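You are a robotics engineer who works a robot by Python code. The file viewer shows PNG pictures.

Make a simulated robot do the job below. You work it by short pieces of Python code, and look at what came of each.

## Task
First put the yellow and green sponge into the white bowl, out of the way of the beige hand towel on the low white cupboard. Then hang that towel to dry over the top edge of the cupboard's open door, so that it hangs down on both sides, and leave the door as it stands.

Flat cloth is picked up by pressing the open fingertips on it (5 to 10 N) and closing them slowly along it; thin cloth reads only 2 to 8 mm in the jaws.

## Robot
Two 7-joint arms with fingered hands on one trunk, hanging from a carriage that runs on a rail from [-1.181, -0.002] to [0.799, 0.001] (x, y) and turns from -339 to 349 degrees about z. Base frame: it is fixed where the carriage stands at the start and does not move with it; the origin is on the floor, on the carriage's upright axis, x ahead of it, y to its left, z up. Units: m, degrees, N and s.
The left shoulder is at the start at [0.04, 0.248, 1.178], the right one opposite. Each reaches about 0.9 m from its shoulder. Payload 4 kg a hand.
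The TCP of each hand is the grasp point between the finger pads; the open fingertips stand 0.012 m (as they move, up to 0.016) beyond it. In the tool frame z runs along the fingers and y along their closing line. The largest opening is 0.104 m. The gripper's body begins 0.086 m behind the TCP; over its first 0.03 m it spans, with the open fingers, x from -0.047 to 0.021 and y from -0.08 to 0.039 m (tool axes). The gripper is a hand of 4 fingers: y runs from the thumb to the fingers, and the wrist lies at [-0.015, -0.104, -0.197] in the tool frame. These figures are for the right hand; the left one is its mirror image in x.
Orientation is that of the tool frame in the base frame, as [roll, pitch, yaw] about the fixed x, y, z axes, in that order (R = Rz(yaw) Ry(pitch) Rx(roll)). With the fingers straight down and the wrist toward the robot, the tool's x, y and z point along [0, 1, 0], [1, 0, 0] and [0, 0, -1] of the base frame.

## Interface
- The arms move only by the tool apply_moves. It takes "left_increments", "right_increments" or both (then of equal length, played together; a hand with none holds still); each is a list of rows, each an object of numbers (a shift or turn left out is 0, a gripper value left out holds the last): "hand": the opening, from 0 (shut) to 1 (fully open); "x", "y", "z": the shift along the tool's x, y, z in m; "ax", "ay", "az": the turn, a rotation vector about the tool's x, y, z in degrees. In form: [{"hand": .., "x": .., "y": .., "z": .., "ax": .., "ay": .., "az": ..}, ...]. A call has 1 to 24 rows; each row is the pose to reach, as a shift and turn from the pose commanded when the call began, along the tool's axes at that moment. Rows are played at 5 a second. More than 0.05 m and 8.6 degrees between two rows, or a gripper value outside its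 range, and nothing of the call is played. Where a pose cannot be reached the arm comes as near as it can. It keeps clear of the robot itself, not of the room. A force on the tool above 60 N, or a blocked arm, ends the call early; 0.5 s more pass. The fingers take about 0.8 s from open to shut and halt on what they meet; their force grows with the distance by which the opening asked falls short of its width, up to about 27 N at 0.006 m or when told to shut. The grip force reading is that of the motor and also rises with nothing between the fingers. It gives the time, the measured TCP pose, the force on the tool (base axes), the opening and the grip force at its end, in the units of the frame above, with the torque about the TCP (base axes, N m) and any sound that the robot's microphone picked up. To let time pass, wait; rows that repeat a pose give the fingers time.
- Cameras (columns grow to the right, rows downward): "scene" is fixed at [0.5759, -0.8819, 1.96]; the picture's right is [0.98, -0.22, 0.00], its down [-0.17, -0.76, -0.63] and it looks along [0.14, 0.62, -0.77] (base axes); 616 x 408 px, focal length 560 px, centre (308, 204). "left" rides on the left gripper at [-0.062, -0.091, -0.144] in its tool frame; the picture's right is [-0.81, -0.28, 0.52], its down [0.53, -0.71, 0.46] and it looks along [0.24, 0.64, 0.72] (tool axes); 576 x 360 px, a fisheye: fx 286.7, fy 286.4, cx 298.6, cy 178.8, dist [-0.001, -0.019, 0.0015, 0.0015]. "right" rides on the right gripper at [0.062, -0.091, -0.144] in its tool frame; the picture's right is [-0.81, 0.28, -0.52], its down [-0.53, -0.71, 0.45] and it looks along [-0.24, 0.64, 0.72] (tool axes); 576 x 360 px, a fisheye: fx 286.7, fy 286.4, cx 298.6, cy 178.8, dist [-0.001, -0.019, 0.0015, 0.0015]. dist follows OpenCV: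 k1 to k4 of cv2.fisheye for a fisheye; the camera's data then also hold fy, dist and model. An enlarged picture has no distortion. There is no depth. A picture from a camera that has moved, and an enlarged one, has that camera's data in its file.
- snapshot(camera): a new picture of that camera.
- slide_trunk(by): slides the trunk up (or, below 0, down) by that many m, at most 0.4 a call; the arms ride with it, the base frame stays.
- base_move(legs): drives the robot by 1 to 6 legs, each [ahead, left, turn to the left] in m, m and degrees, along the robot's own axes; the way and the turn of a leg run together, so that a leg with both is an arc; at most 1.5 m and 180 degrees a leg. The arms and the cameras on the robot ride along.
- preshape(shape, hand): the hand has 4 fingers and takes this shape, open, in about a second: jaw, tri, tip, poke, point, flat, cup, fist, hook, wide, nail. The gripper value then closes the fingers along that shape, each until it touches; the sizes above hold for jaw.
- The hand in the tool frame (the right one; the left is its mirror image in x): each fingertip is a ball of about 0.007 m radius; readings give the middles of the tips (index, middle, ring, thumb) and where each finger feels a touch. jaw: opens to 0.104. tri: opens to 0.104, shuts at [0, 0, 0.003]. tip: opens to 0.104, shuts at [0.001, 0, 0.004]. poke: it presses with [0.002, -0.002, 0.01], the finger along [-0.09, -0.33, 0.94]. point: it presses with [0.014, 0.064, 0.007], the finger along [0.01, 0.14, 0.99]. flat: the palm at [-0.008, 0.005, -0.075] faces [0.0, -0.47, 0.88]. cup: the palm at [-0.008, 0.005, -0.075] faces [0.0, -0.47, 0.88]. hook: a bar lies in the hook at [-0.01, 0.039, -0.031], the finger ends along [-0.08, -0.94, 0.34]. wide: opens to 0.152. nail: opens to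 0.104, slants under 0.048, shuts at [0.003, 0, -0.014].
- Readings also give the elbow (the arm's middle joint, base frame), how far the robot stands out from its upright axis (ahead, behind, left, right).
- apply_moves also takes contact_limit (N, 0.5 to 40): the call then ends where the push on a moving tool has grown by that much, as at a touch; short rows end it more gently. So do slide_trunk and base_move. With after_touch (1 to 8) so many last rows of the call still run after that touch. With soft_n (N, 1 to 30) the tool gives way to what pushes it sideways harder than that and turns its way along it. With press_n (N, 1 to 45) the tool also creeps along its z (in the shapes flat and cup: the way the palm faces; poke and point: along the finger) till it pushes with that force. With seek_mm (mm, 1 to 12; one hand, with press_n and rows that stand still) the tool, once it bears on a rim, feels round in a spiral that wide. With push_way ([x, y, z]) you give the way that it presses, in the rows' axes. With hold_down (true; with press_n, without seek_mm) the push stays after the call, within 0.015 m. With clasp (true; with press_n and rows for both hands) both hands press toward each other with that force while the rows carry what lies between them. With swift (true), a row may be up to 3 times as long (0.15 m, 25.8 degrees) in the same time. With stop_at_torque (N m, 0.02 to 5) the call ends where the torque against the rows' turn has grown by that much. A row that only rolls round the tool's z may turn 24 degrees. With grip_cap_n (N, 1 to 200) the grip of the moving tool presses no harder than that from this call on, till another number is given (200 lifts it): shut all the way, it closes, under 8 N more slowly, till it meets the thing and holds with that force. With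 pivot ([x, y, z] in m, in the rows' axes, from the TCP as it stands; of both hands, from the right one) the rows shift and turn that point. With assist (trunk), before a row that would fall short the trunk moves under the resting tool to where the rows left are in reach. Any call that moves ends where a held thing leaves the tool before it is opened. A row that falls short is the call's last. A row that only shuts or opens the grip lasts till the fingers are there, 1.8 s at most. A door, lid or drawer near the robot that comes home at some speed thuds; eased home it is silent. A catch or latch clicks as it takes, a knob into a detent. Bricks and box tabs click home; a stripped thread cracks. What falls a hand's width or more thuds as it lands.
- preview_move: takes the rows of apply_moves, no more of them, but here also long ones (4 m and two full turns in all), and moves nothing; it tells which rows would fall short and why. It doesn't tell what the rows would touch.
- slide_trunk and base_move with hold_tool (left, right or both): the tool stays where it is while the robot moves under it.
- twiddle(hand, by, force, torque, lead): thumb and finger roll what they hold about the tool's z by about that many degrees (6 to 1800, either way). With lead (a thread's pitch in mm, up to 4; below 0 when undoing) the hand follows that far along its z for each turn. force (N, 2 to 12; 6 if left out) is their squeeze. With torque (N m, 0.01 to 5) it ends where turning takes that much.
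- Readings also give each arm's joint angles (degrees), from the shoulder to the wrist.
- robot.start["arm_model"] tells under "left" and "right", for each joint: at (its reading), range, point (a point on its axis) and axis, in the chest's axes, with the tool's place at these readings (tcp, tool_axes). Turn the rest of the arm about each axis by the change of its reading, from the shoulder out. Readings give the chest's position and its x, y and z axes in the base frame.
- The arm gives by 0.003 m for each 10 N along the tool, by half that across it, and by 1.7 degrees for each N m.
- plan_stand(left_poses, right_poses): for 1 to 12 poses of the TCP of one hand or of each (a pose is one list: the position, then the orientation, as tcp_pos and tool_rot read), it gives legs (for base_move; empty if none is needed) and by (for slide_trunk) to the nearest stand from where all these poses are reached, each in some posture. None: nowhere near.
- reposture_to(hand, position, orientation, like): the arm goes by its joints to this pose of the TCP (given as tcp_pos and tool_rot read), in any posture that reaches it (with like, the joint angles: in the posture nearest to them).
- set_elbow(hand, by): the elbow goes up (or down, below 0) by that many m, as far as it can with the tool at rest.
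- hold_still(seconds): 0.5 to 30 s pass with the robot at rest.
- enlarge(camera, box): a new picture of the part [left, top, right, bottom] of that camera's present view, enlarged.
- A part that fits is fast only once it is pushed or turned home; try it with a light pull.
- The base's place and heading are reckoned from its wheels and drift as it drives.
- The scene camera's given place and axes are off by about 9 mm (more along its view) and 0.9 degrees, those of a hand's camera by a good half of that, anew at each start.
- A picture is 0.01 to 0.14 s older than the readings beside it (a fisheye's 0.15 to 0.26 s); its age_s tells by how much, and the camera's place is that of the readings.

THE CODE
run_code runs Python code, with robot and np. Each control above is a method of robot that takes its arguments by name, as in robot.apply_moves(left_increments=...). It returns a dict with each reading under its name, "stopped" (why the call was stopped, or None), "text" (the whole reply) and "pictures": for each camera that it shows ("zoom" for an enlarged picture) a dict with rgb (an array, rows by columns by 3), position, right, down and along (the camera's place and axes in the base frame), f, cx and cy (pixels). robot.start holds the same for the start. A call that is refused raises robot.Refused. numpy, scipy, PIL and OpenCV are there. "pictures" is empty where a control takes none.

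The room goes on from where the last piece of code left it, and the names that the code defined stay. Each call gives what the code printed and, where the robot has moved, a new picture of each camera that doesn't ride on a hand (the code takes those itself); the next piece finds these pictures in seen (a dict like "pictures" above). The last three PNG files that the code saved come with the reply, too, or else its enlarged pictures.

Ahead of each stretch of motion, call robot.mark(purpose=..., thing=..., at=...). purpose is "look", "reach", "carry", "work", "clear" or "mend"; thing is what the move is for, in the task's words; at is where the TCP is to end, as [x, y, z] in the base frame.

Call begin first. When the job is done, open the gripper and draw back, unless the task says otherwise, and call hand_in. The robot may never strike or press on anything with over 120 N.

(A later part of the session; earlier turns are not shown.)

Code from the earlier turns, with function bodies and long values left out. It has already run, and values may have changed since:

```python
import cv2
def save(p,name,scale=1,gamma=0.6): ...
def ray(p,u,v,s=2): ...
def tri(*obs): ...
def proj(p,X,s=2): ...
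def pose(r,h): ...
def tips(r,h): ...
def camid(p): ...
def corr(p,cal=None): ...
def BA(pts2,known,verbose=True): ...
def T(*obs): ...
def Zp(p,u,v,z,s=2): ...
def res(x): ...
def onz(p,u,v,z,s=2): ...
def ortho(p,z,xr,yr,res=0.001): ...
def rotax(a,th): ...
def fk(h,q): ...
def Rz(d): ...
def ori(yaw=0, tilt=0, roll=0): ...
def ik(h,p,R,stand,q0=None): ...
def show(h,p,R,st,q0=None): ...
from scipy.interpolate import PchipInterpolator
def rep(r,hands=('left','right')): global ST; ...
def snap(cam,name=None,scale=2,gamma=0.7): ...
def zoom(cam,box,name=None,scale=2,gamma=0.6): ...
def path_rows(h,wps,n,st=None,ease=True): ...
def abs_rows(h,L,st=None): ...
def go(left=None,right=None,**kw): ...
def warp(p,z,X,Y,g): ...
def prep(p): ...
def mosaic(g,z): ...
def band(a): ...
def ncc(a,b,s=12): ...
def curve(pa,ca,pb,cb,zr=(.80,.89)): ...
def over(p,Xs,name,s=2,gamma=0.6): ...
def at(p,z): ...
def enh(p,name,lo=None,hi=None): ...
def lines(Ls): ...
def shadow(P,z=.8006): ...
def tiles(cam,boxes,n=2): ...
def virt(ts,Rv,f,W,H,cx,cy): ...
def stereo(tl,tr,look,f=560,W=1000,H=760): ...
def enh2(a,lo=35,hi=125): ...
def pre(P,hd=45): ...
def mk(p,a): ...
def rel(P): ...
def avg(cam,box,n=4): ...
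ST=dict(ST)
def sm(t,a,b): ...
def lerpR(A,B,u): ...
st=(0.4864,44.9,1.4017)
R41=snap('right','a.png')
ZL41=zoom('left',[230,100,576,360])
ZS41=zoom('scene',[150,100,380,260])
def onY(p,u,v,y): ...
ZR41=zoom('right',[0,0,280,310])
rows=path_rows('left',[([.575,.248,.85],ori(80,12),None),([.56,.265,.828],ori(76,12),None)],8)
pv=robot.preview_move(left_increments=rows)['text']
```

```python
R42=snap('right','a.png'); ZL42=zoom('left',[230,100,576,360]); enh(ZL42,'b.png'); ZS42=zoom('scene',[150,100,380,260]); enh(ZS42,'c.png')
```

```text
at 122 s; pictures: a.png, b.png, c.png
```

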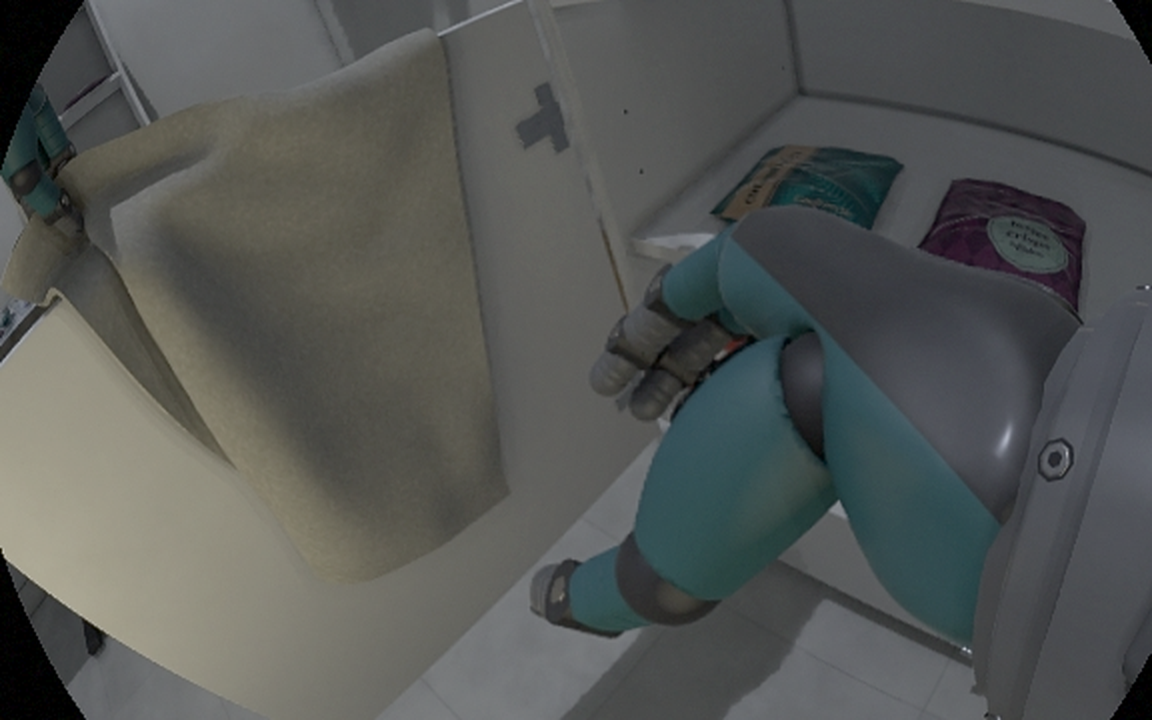

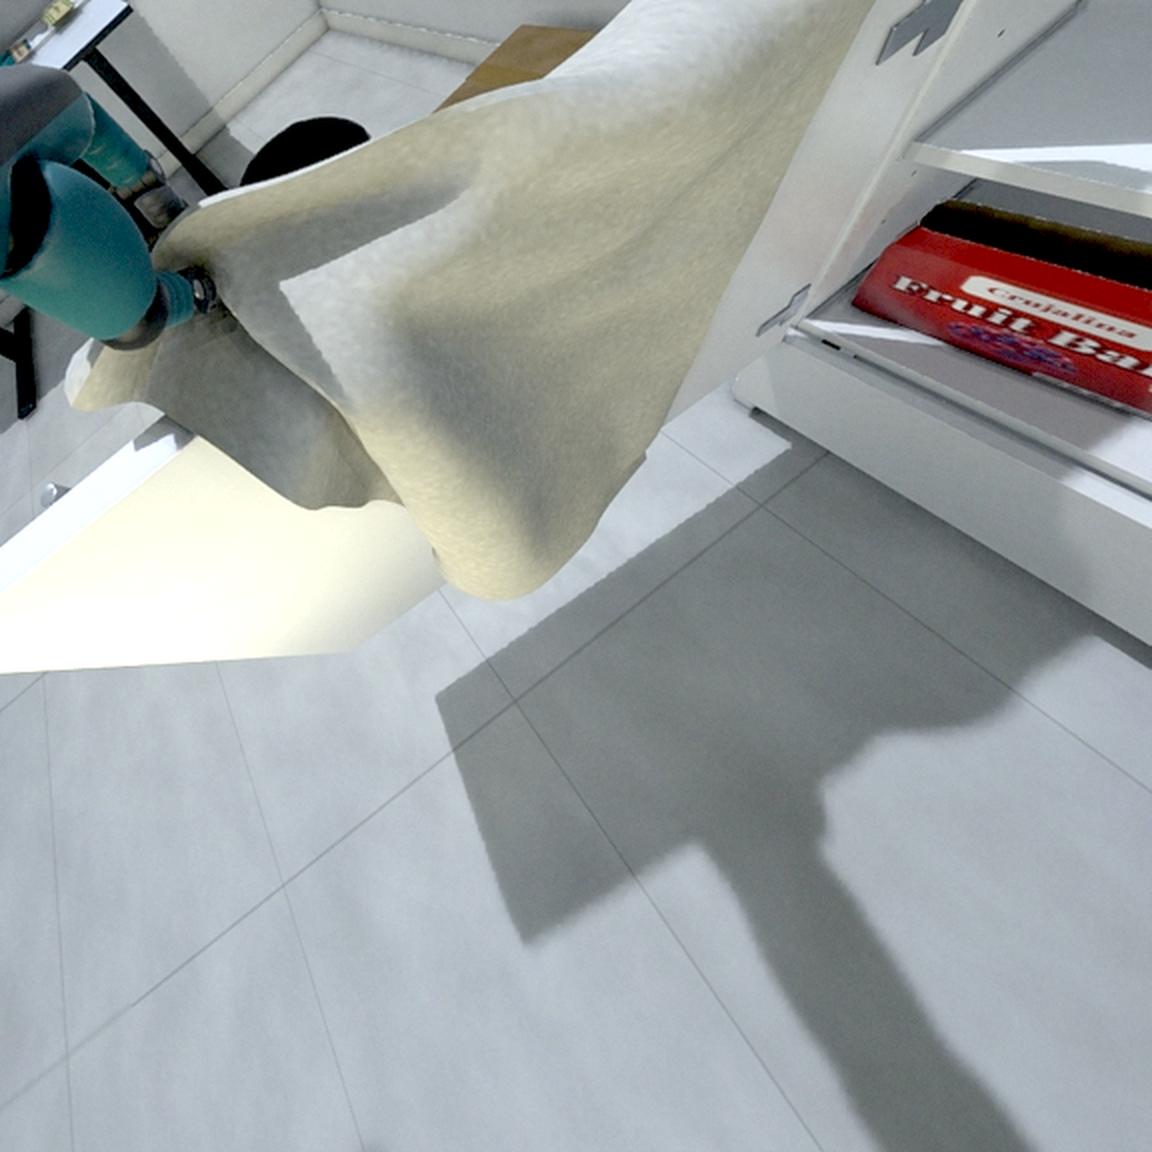

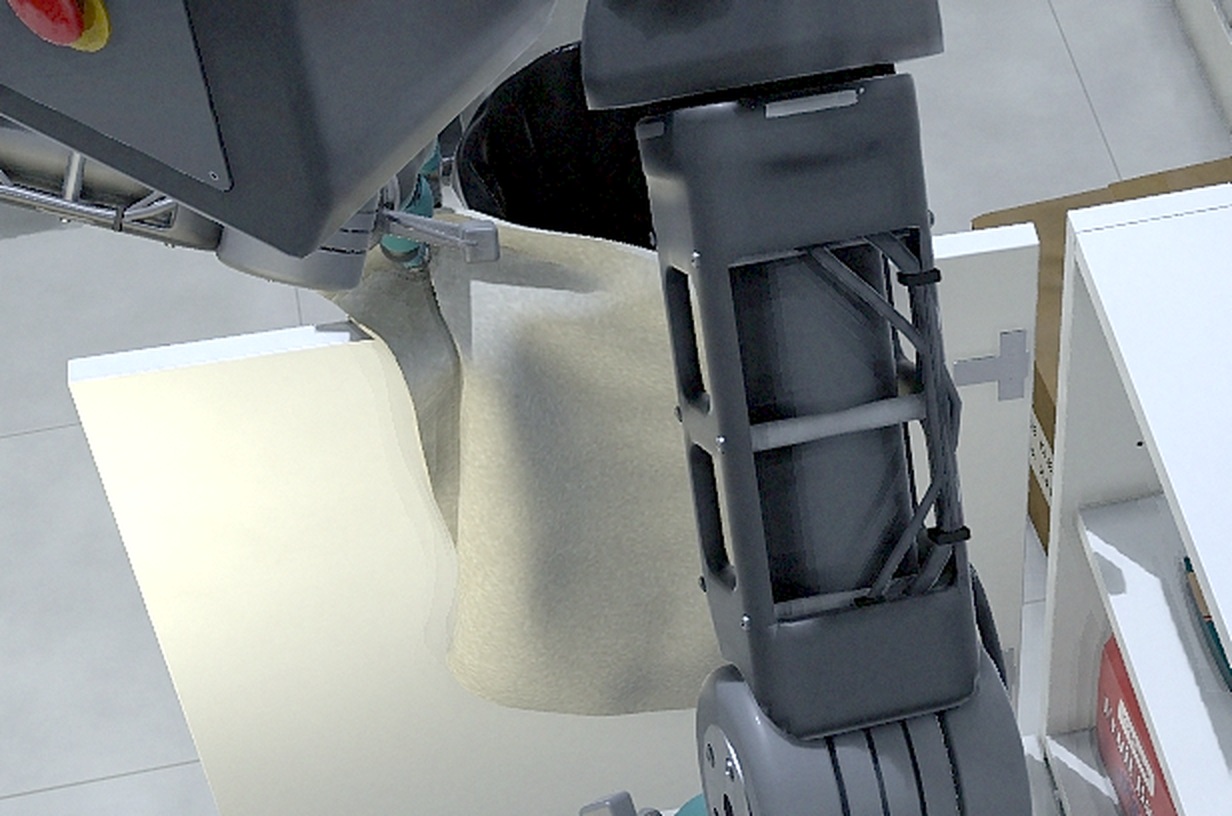

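```python
D1=avg('scene',[145,160,205,200]); over(D1,[np.array([.36,.2146,.7975])],'a.png')
```

```text
at 122 s; pictures: a.png
```

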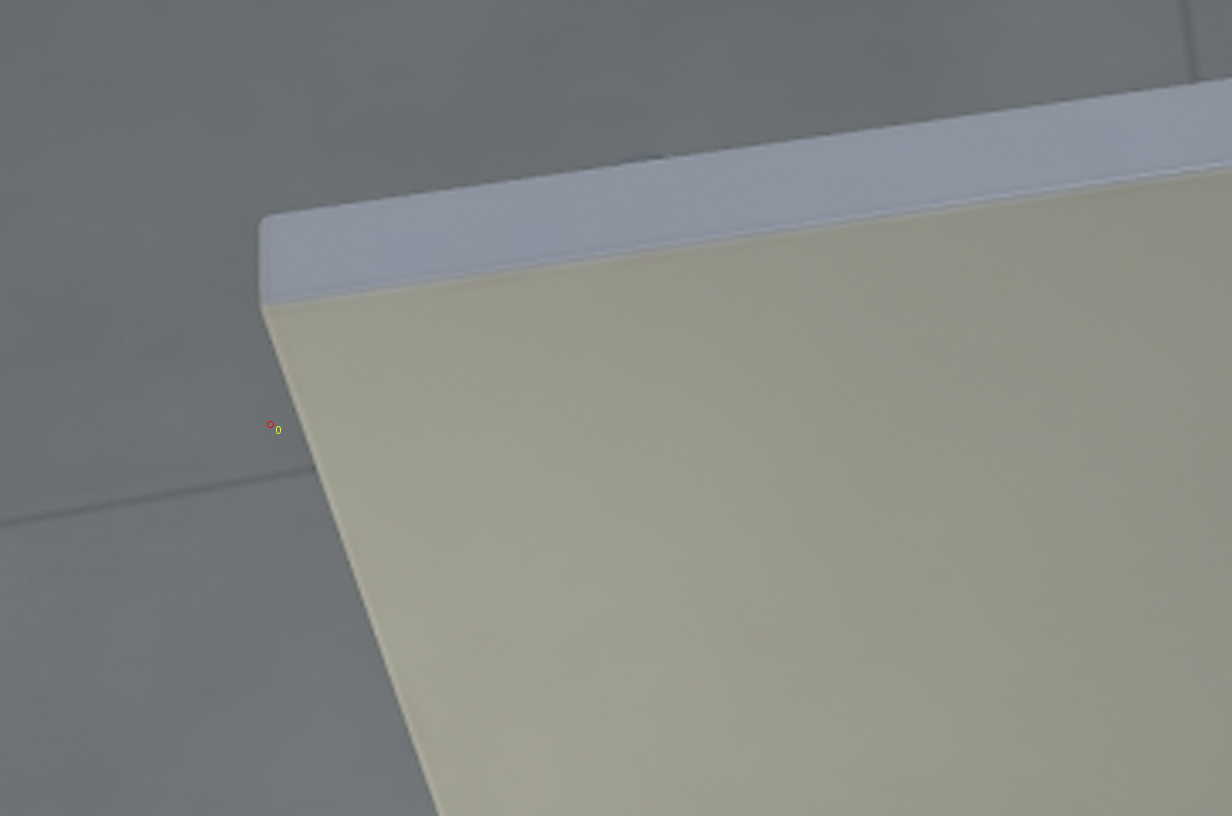

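```python
a0=Zp(D1,271,428,.7975); a1=Zp(D1,263,305,.7975); print(a0,a1,np.degrees((a1[1]-a0[1])/.55))
print(Zp(D1,262,217,.7975),Zp(D1,1230,166,.7975))
print(tips(ST,'left'))
```

```text
[0.36002936 0.21372316 0.7975    ] [0.36004989 0.23674934 0.7975    ] 2.3987318676760783
[0.36070561 0.25332756 0.7975    ] [0.49261174 0.23123457 0.7975    ]
[array([0.56822272, 0.27354097, 0.82678179]), array([0.5518879 , 0.27542119, 0.82637163]), array([0.53445503, 0.27619161, 0.82905706]), array([0.55800369, 0.25708368, 0.82569146])]
at 122 s; pictures: none, as the robot has not moved
```

```python
p,R=pose(ST,'left')
L=[(p+[0,0,.001],R,.18),(p+[0,0,.003],R,.38),(p+[0,0,.008],R,.55),(p+[-.002,0,.022],R,.6)]
P=np.array([p+[-.002,0,.022],[.545,.262,.875],[.505,.252,.882],[.465,.242,.862]]); f=PchipInterpolator([0,.25,.6,1],P)
for u in np.arange(1,8)/7: L.append((f(u),lerpR(R,ori(88,12),u),.6))
rows=abs_rows('left',L)
pv=robot.preview_move(left_increments=rows)['text']; print(pv)
qL=np.array([-16.8, 27.6, -60.3, 108.5, -50.4, -85.4, 103.5]); show('left',[.465,.222,.785],ori(88,12),st,qL)
if 'every row is in reach' in pv:
    robot.mark(purpose='clear',thing='beige hand towel',at=[.465,.242,.862])
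    r=go(left=rows)
```

```text
every row is in reach
left fingertips at the last pose, as now bent (base frame): [[0.47, 0.254, 0.859], [0.454, 0.252, 0.858], [0.437, 0.249, 0.861], [0.465, 0.236, 0.858]]
  left [0.465 0.222 0.785] [-28.  27. -59. 102. -57. -88. 121.] err 0.0 marg 27 elbow [0.16 0.2  1.13]
t 124.3 stopped None base [0.4864, 0.0019, 44.9] chest [0.4838, -0.0004, 1.402]
  left [0.4631, 0.2434, 0.8611] [167.7, 0.3, 177.9] F [-0.5, -0.5, 0.3] gap 0.0615 grip 0.0 q [-28.5, 34.4, -60.0, 118.2, -55.3, -95.7, 114.6] el [0.1365, 0.2338, 1.147]
at 124 s; pictures: scene
```

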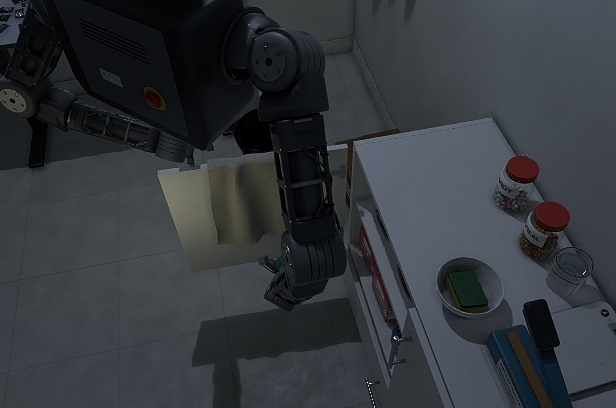

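```python
R43=snap('right','a.png'); L43=snap('left','b.png'); ZS43=zoom('scene',[150,100,380,260]); enh(ZS43,'c.png')
```

```text
at 125 s; pictures: a.png, b.png, c.png
```

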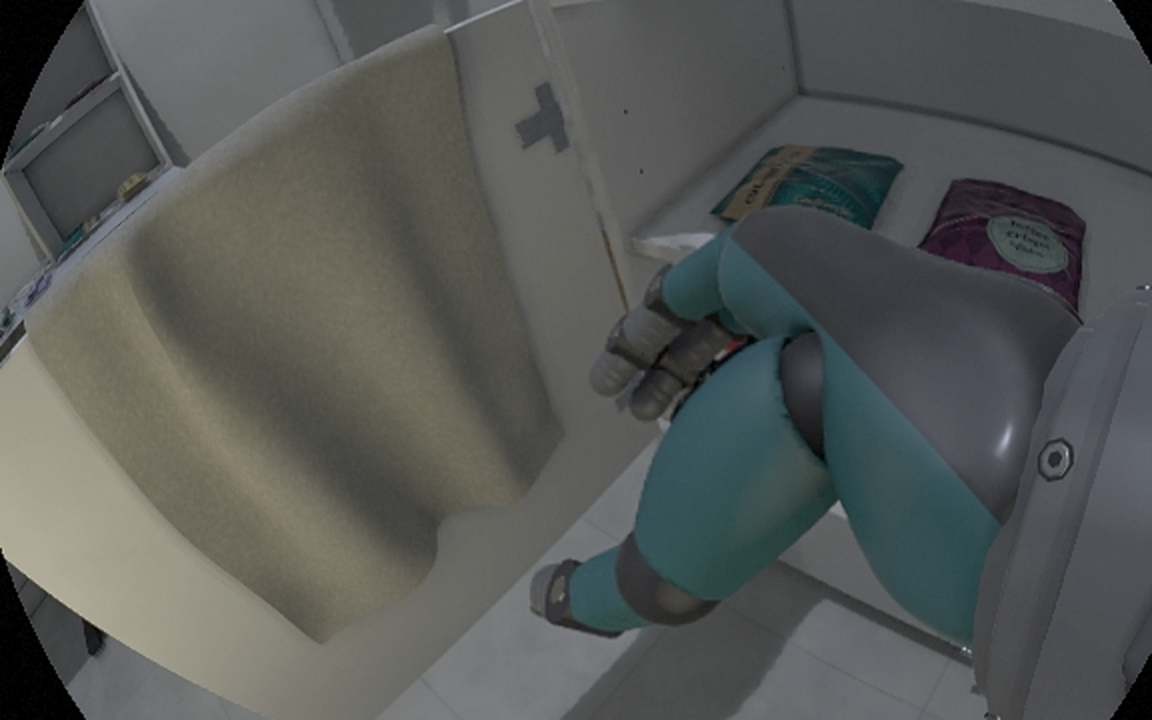

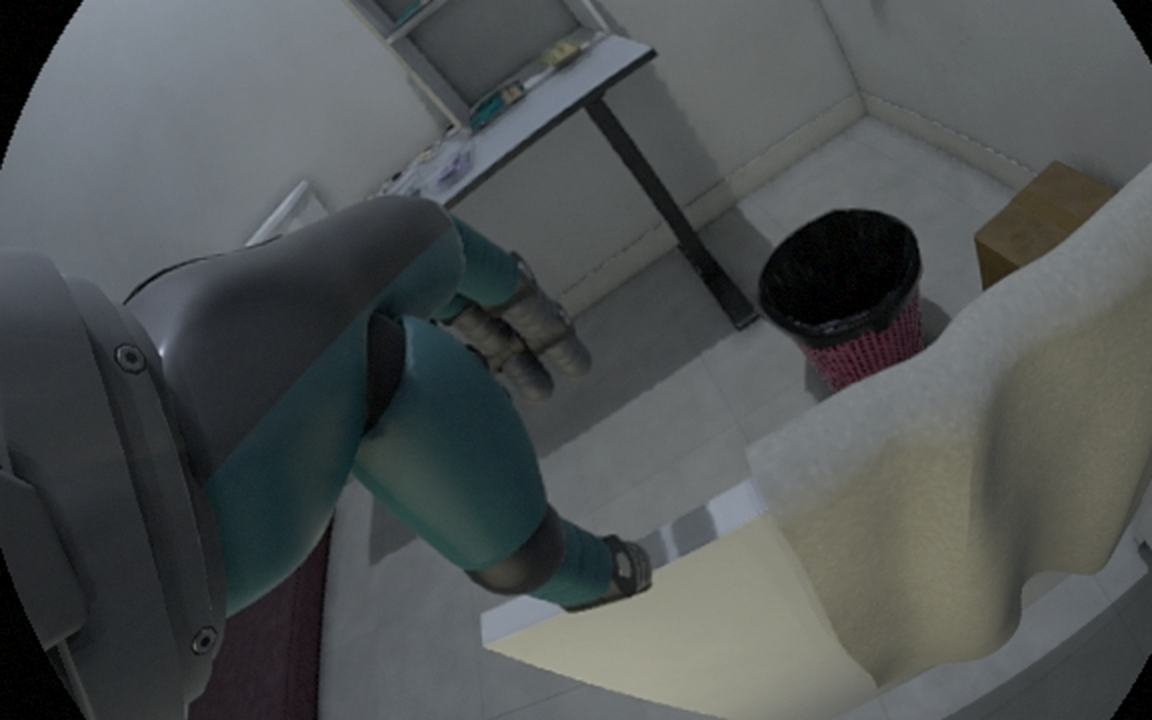

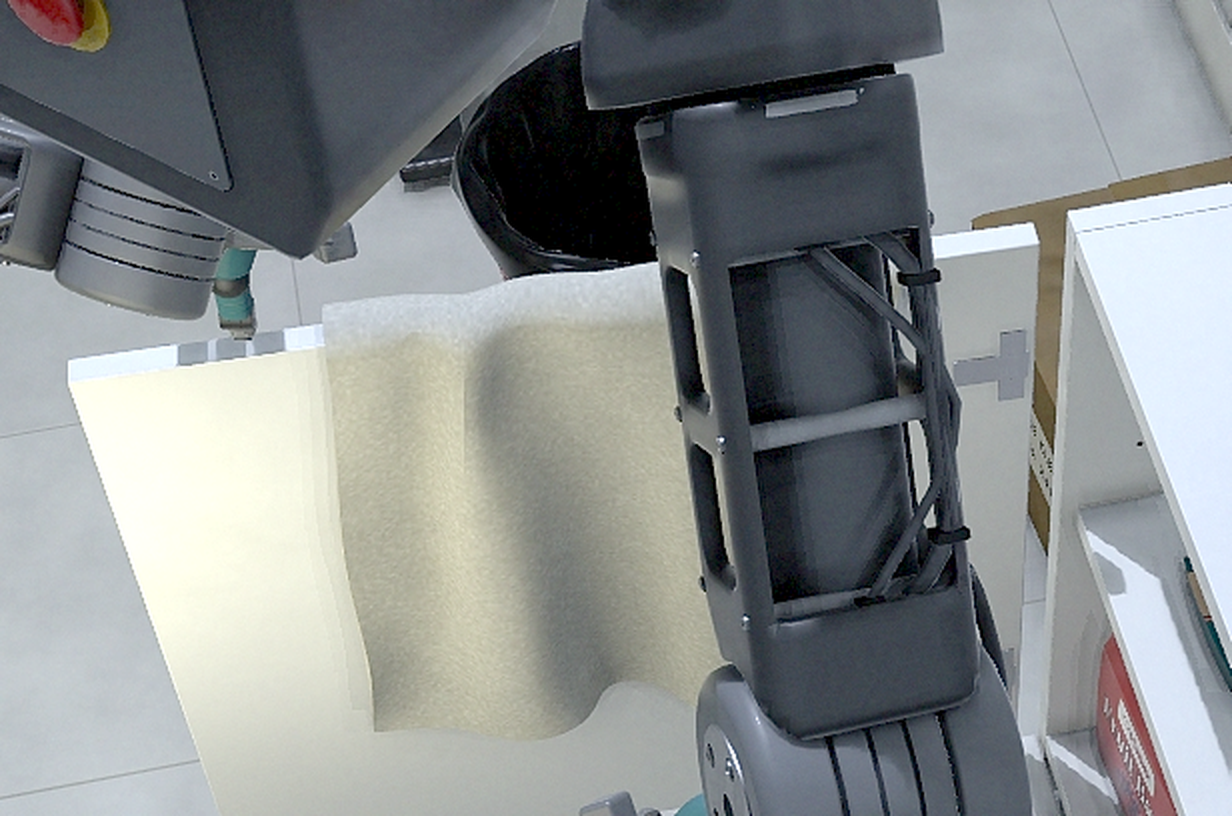

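```python
print('edge now',Zp(L43,765,513,.7975),Zp(L43,752,480,.7975),Zp(L43,484,645,.7975),Zp(L43,482,615,.7975))
p,R=pose(ST,'left'); Rd=ori(89,10)
tl=np.array(ST['left_fingertips']); off=(Rd@tl.T).T; print(off.round(4))
yT=0.2305+0.0015+0.007-off[:3,1].min(); print('TCP y for the door at home',yT)
P=np.array([p,[.465,.236,.83],[.465,.229,.795],[.465,.222,.782]]); f=PchipInterpolator([0,.4,.8,1],P)
L=[(f(u),lerpR(R,Rd,u),.6) for u in np.arange(1,7)/6]
for y in np.linspace(.222,yT,8)[1:]: L.append(([.465,y,.782],Rd,.6))
rows=abs_rows('left',L)
pv=robot.preview_move(left_increments=rows)['text']; print(pv)
```

```text
edge now [0.49521818 0.22980144 0.7975    ] [0.49647465 0.24561976 0.7975    ] [0.35830544 0.2362221  0.7975    ] [0.35893805 0.25201786 0.7975    ]
[[ 0.0056  0.0383  0.0033]
 [-0.0107  0.0381  0.0025]
 [-0.0272  0.0388  0.0068]
 [-0.0012 -0.0385 -0.0099]]
TCP y for the door at home 0.20086913006835164
every row is in reach
left fingertips at the last pose, as now bent (base frame): [[0.473, 0.239, 0.784], [0.456, 0.239, 0.784], [0.439, 0.24, 0.788], [0.466, 0.162, 0.772]]
at 125 s; pictures: scene
```

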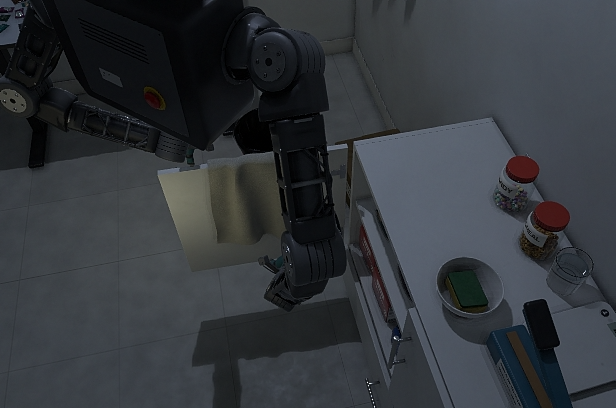

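```python
robot.mark(purpose='mend',thing="cupboard's open door",at=[.465,float(yT),.782])
r=go(left=rows); print(np.round(tips(ST,'left'),4))
```

```text
t 127.7 stopped None base [0.4864, 0.0019, 44.9] chest [0.4838, -0.0004, 1.4017]
  left [0.4678, 0.2007, 0.7819] [170.2, -0.5, 178.8] F [-0.2, -0.1, 0.2] gap 0.0616 grip 0.1 q [-26.4, 25.3, -61.7, 100.5, -55.1, -90.2, 122.1] el [0.1698, 0.2017, 1.1251]
[[0.4735 0.239  0.785 ]
 [0.4574 0.2399 0.7846]
 [0.4408 0.2396 0.7888]
 [0.4664 0.1621 0.7721]]
at 128 s; pictures: scene
```

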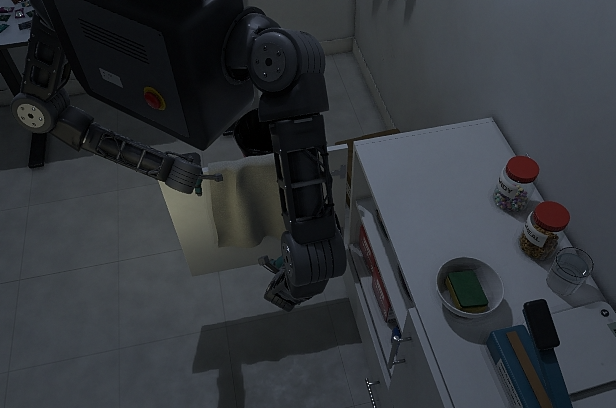

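```python
D2=avg('scene',[145,160,205,200]); over(D2,[np.array([.36,.2137,.7975])],'a.png'); L44=snap('left','b.png')
```

```text
at 128 s; pictures: a.png, b.png
```

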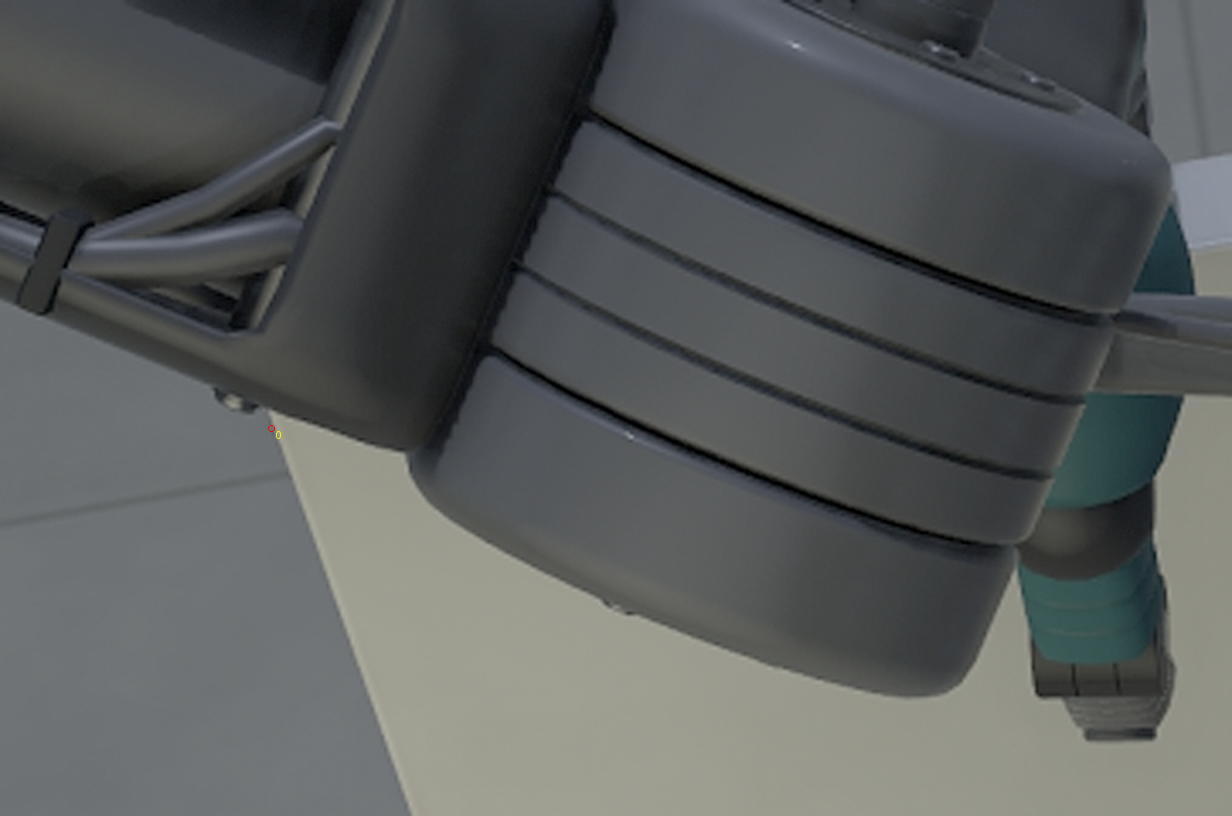

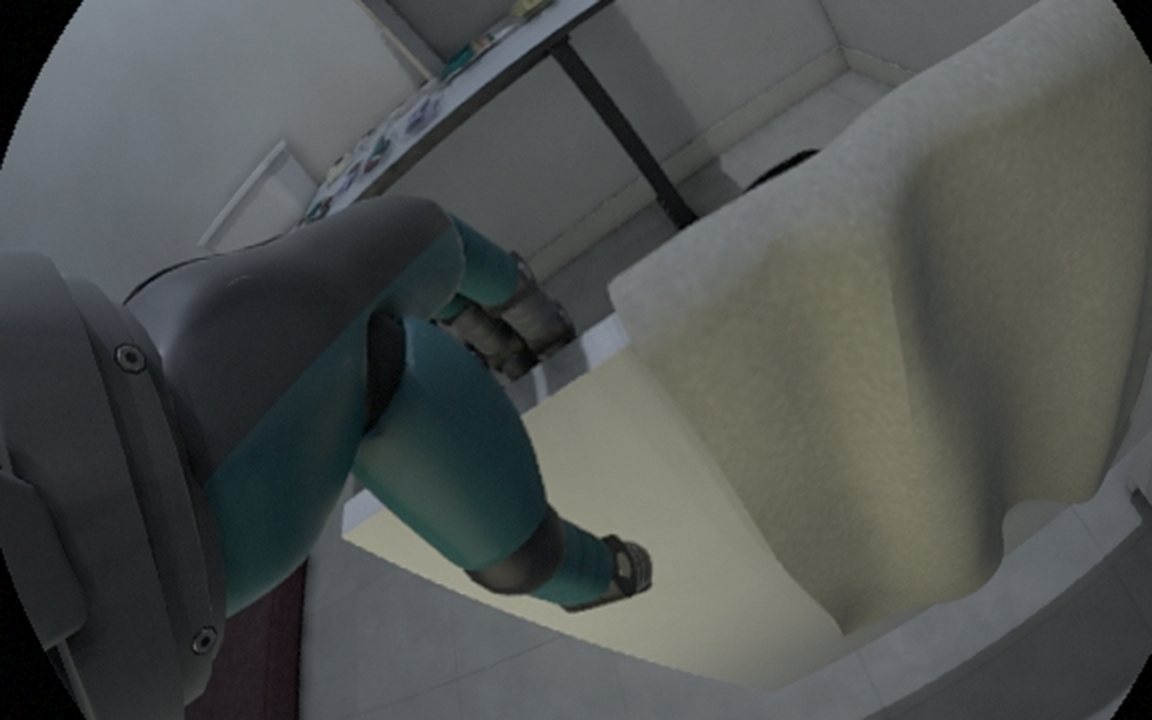

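```python
p,R=pose(ST,'left')
WL=[([.466,.211,.805],ori(89,10),.6),([.465,.222,.87],ori(84,10),.7),([.48,.33,.93],ori(48,6),.8),([.50,.47,.95],ori(5,0),.8)]
WR=[([.66,-.11,.77],ori(30,0,35),.7),([.66,-.20,.90],ori(35,0,15),.8)]
rl=path_rows('left',WL,20); rr=path_rows('right',WR,20)
pv=robot.preview_move(left_increments=rl,right_increments=rr)['text']; print(pv)
print(max(np.linalg.norm([b[k]-a[k] for k in 'xyz']) for a,b in zip(rl,rl[1:])))
if 'every row is in reach' in pv:
    robot.mark(purpose='clear',thing='beige hand towel',at=[.50,.47,.95])
    r=go(left=rl,right=rr)
```

```text
every row is in reach
left fingertips at the last pose, as now bent (base frame): [[0.535, 0.467, 0.947], [0.534, 0.484, 0.947], [0.533, 0.501, 0.951], [0.457, 0.466, 0.947]]
right fingertips at the last pose, as now bent (base frame): [[0.686, -0.171, 0.897], [0.695, -0.185, 0.892], [0.706, -0.198, 0.892], [0.626, -0.221, 0.896]]
0.025116040691159903
t 132.0 stopped None base [0.4864, 0.0019, 44.9] chest [0.4829, -0.0005, 1.403]
  left [0.4956, 0.4715, 0.9518] [179.4, -0.2, 95.2] F [0.8, -1.1, 0.0] gap 0.0818 grip 0.1 q [-5.3, 89.9, -42.7, 123.6, 44.8, -14.9, 17.1] el [0.1255, 0.4476, 1.3816]
  right [0.6599, -0.1993, 0.8988] [-179.9, -15.0, 125.0] F [-0.1, 0.8, -0.3] gap 0.082 grip 0.0 q [-67.6, 72.3, -47.0, 125.5, 98.3, 60.4, -35.4] el [0.8257, -0.4341, 1.3372]
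at 132 s; pictures: scene
```

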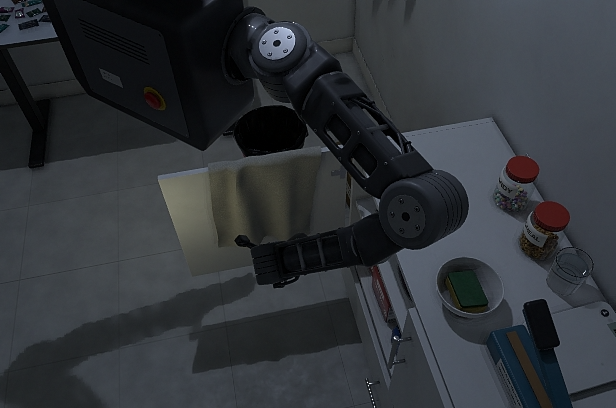

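```python
L45=snap('left','a.png'); R45=snap('right','b.png'); S45=snap('scene','c.png')
```

```text
at 132 s; pictures: a.png, b.png, c.png
```

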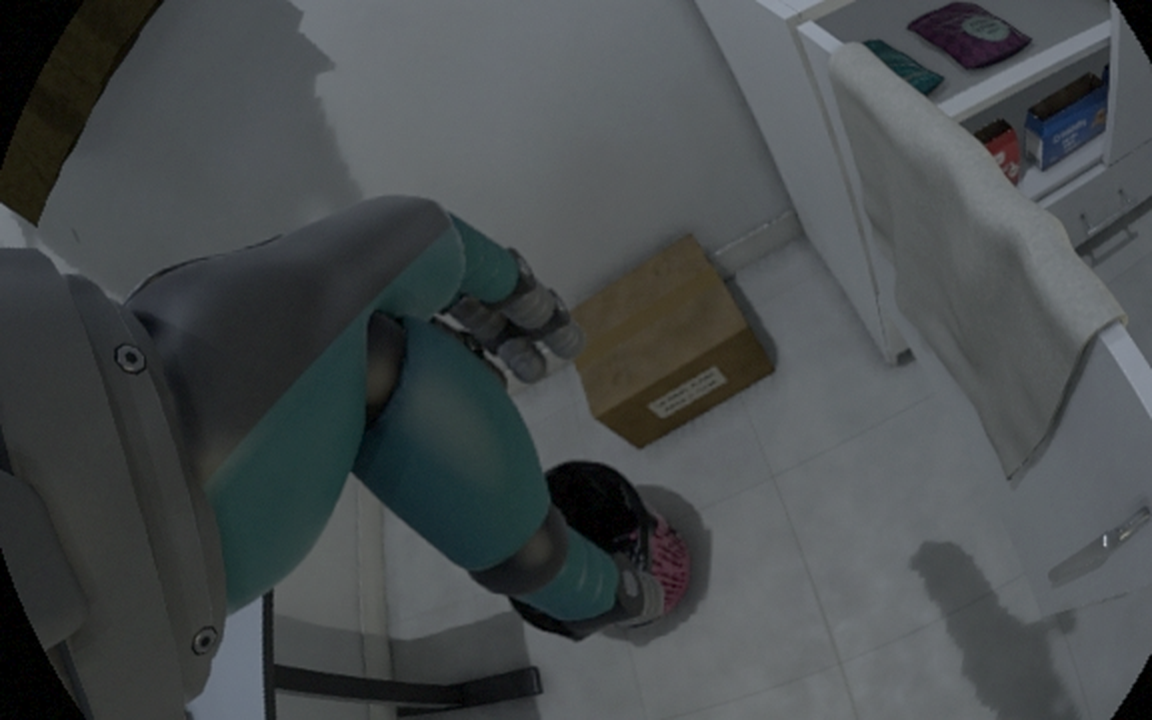

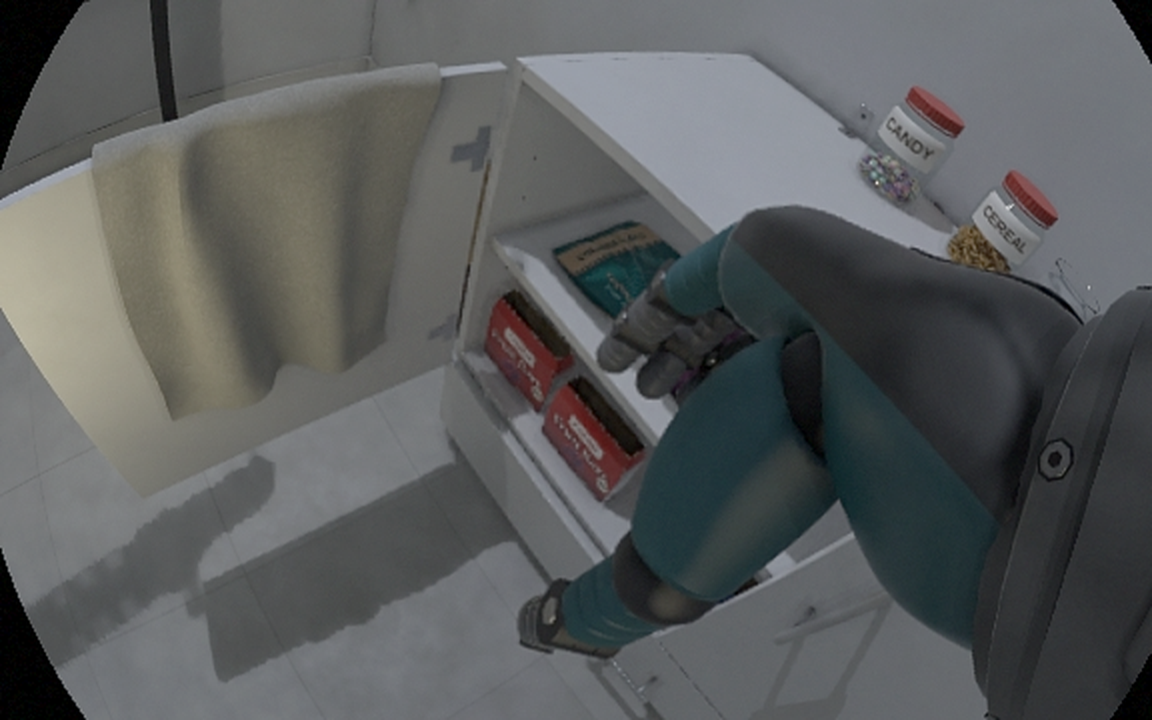

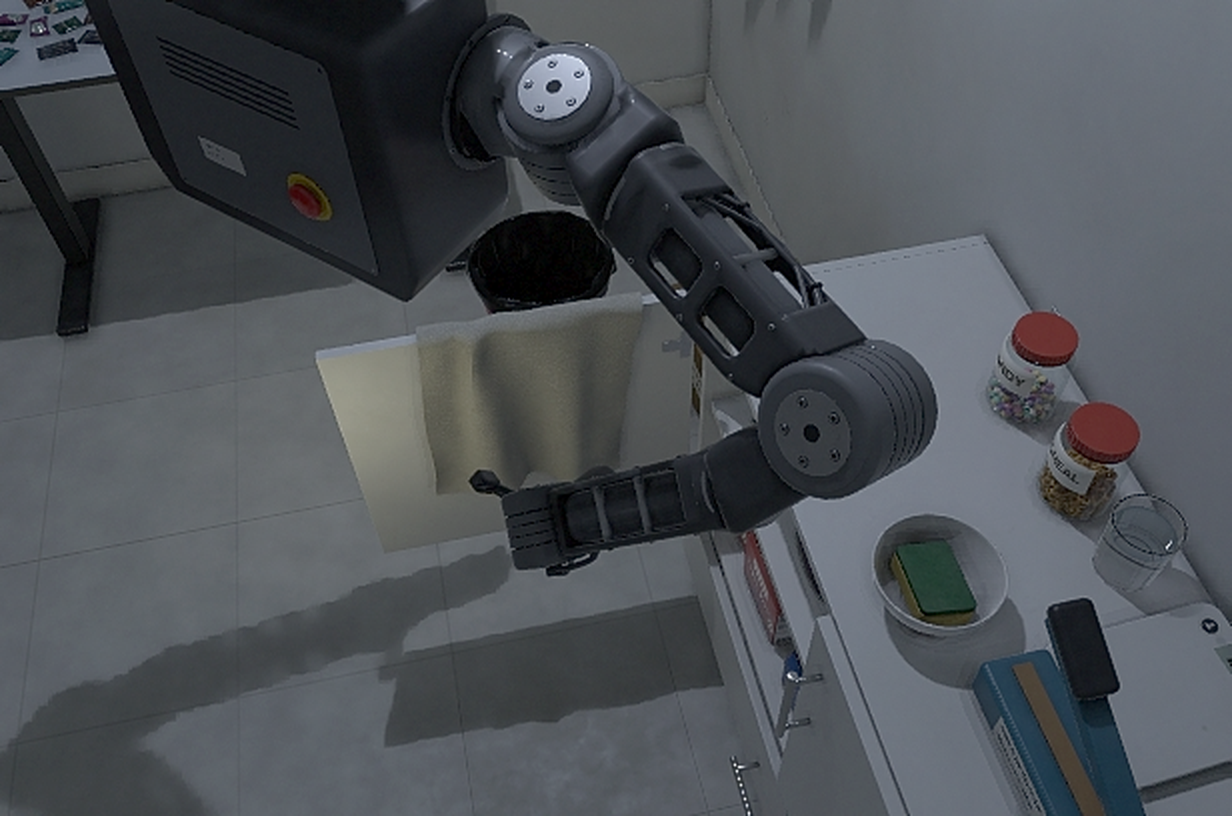

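```python
print('far left corner',onY(L45,1010,480,.236),'far mid',onY(L45,895,305,.24),'far right corner',onY(L45,868,222,.24))
print('near left',onY(R45,174,420,.205),'near right',onY(R45,385,340,.20),'crest',onY(R45,93,155,.212),onY(R45,440,72,.212))
A=avg('scene',[190,130,340,260]); AL=zoom('left',[400,0,576,270])
r=robot.hold_still(seconds=10); print(r['stopped'])
B=avg('scene',[190,130,340,260]); BL=zoom('left',[400,0,576,270])
def prof(p): return cv2.GaussianBlur(p['rgb'].astype(np.float32).mean(2),(0,0),1.5)
import cv2
d=np.abs(prof(A)-prof(B)); print('scene diff max',d.max(),np.percentile(d,99.9))
d2=np.abs(prof(AL)-prof(BL)); print('left diff max',d2.max(),np.percentile(d2,99.9))
enh(B,'a.png'); enh(BL,'b.png')
D3=avg('scene',[145,160,205,200]); over(D3,[np.array([.36,.2137,.7975])],'c.png')
```

```text
far left corner [0.527 0.236 0.414] far mid [0.827 0.24  0.386] far right corner [0.857 0.24  0.539]
near left [0.473 0.205 0.438] near right [0.779 0.2   0.427] crest [0.502 0.212 0.81 ] [0.828 0.212 0.804]
None
scene diff max 11.705757 4.195856
left diff max 69.94617 46.962883
at 142 s; pictures: scene, a.png, b.png, c.png
```

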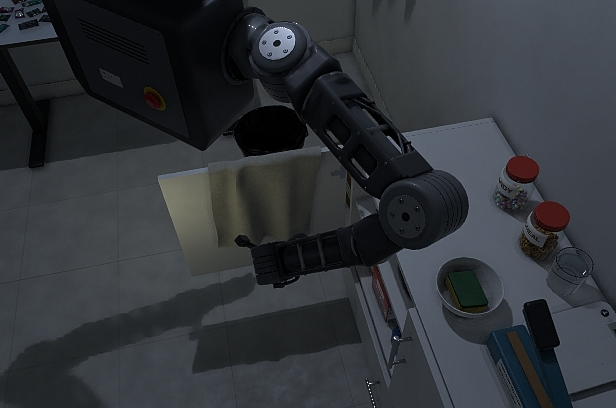

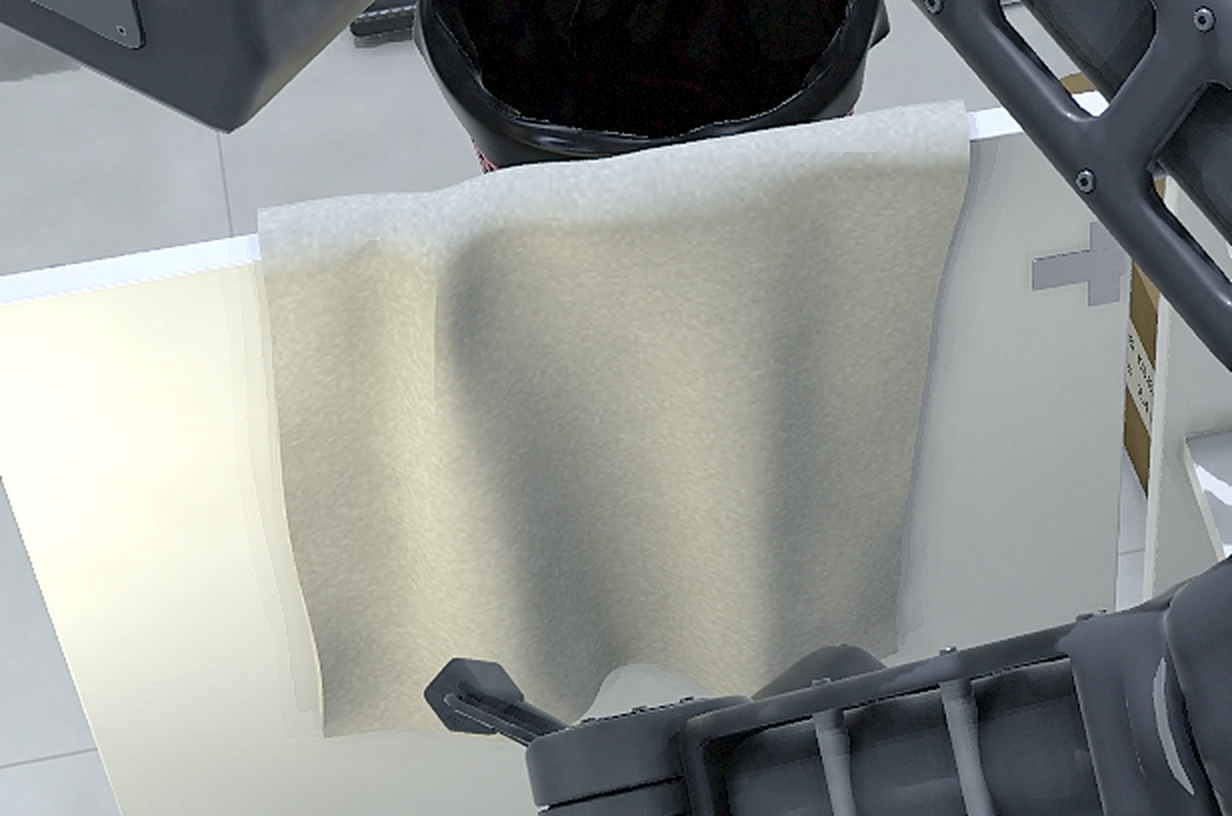

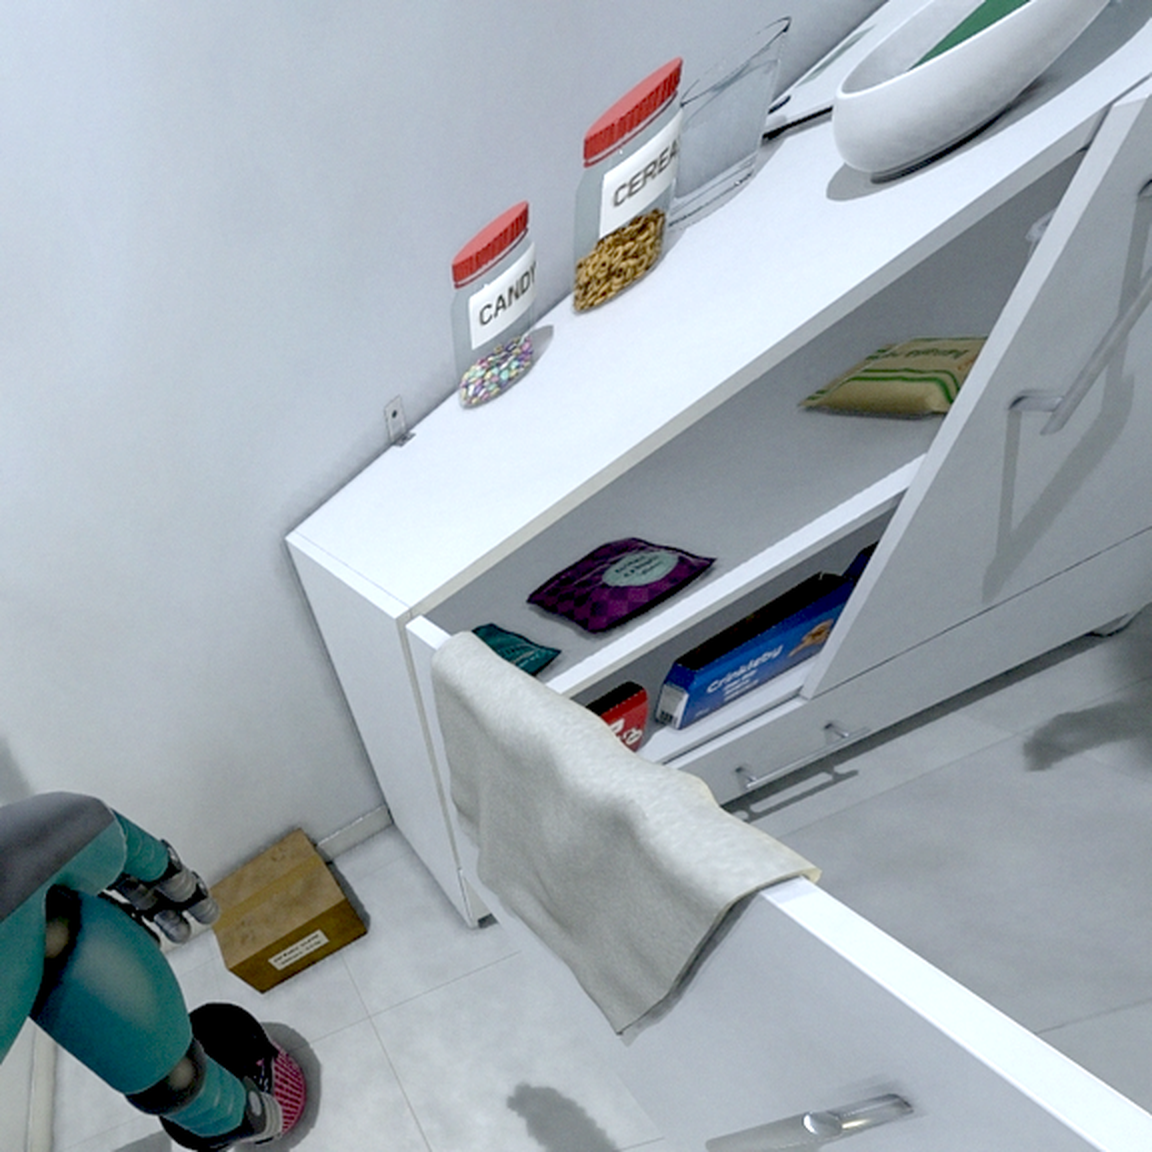

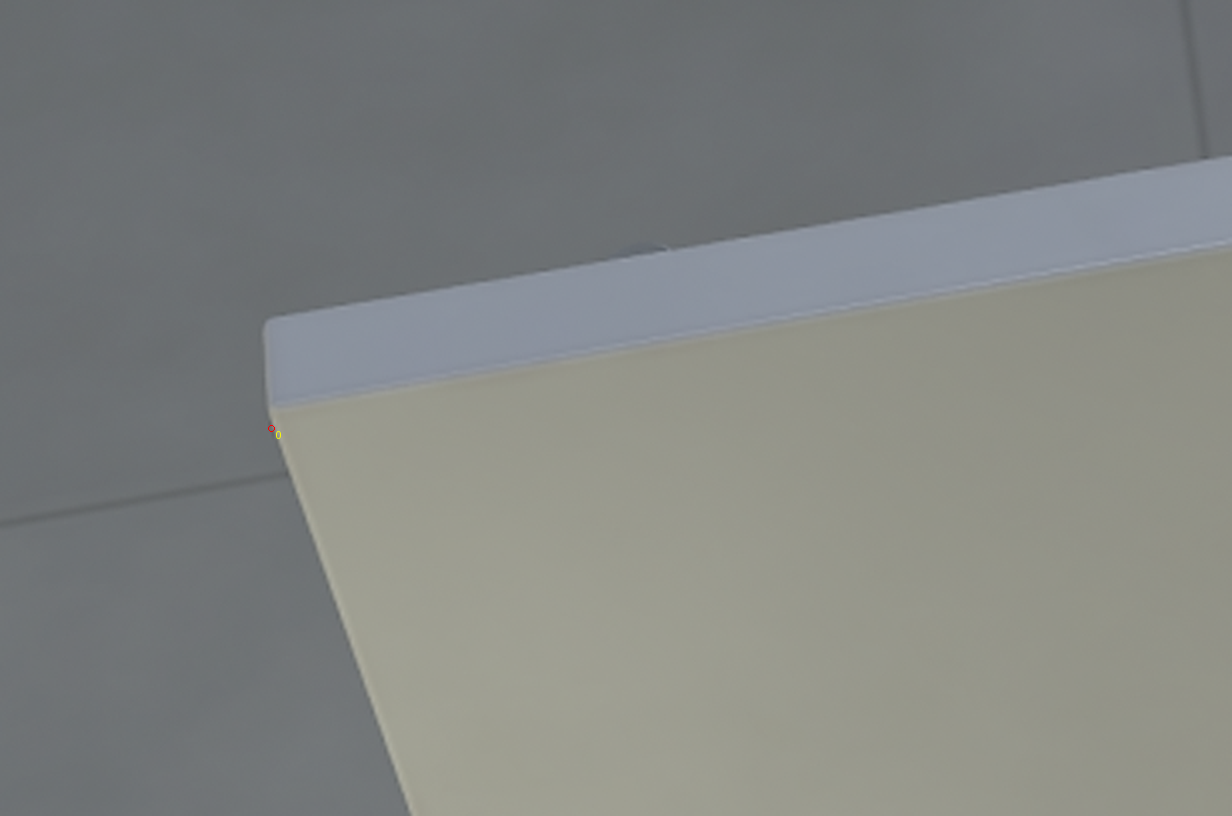

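```python
print(np.array(AL['position'])-np.array(BL['position']))
a=prof(AL);b=prof(BL)
for name,(x0,y0,x1,y1) in {'box':(100,410,190,500),'jar':(215,90,280,210),'towel corner':(280,470,350,530),'towel crest':(340,400,420,470)}.items():
    print(name,cv2.phaseCorrelate(a[y0:y1,x0:x1].copy(),b[y0:y1,x0:x1].copy(),cv2.createHanningWindow((x1-x0,y1-y0),cv2.CV_32F)))
a=prof(A);b=prof(B)
for name,(x0,y0,x1,y1) in {'near corner':(130,335,200,395),'crest':(100,85,170,150)}.items():
    print(name,cv2.phaseCorrelate(a[y0:y1,x0:x1].copy(),b[y0:y1,x0:x1].copy(),cv2.createHanningWindow((x1-x0,y1-y0),cv2.CV_32F)))
print('door off by deg',np.degrees((Zp(D3,270,408,.7975)[1]-a0[1])/.55))
```

```text
[0.0002 0.0005 0.0002]
box ((0.23472865534913723, -0.05579358649769972), 1.0562907767590182)
jar ((-3.1543364131811558, -0.49639009258341815), 0.7558928114396555)
towel corner ((1.2346696230032919, -1.2342216184502526), 0.6832645151350233)
towel crest ((-1.1812305046721363, -2.0670461106345144), 0.1381067825688256)
near corner ((0.027285290629919245, -0.08646764038029175), 1.014641229973899)
crest ((0.015273584600087986, -0.023189071183196575), 1.0105485661806148)
door off by deg 0.3860768278576075
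at 142 s; pictures: none, as the robot has not moved
```

Request:
hand_in()

```text
Handed in.
```

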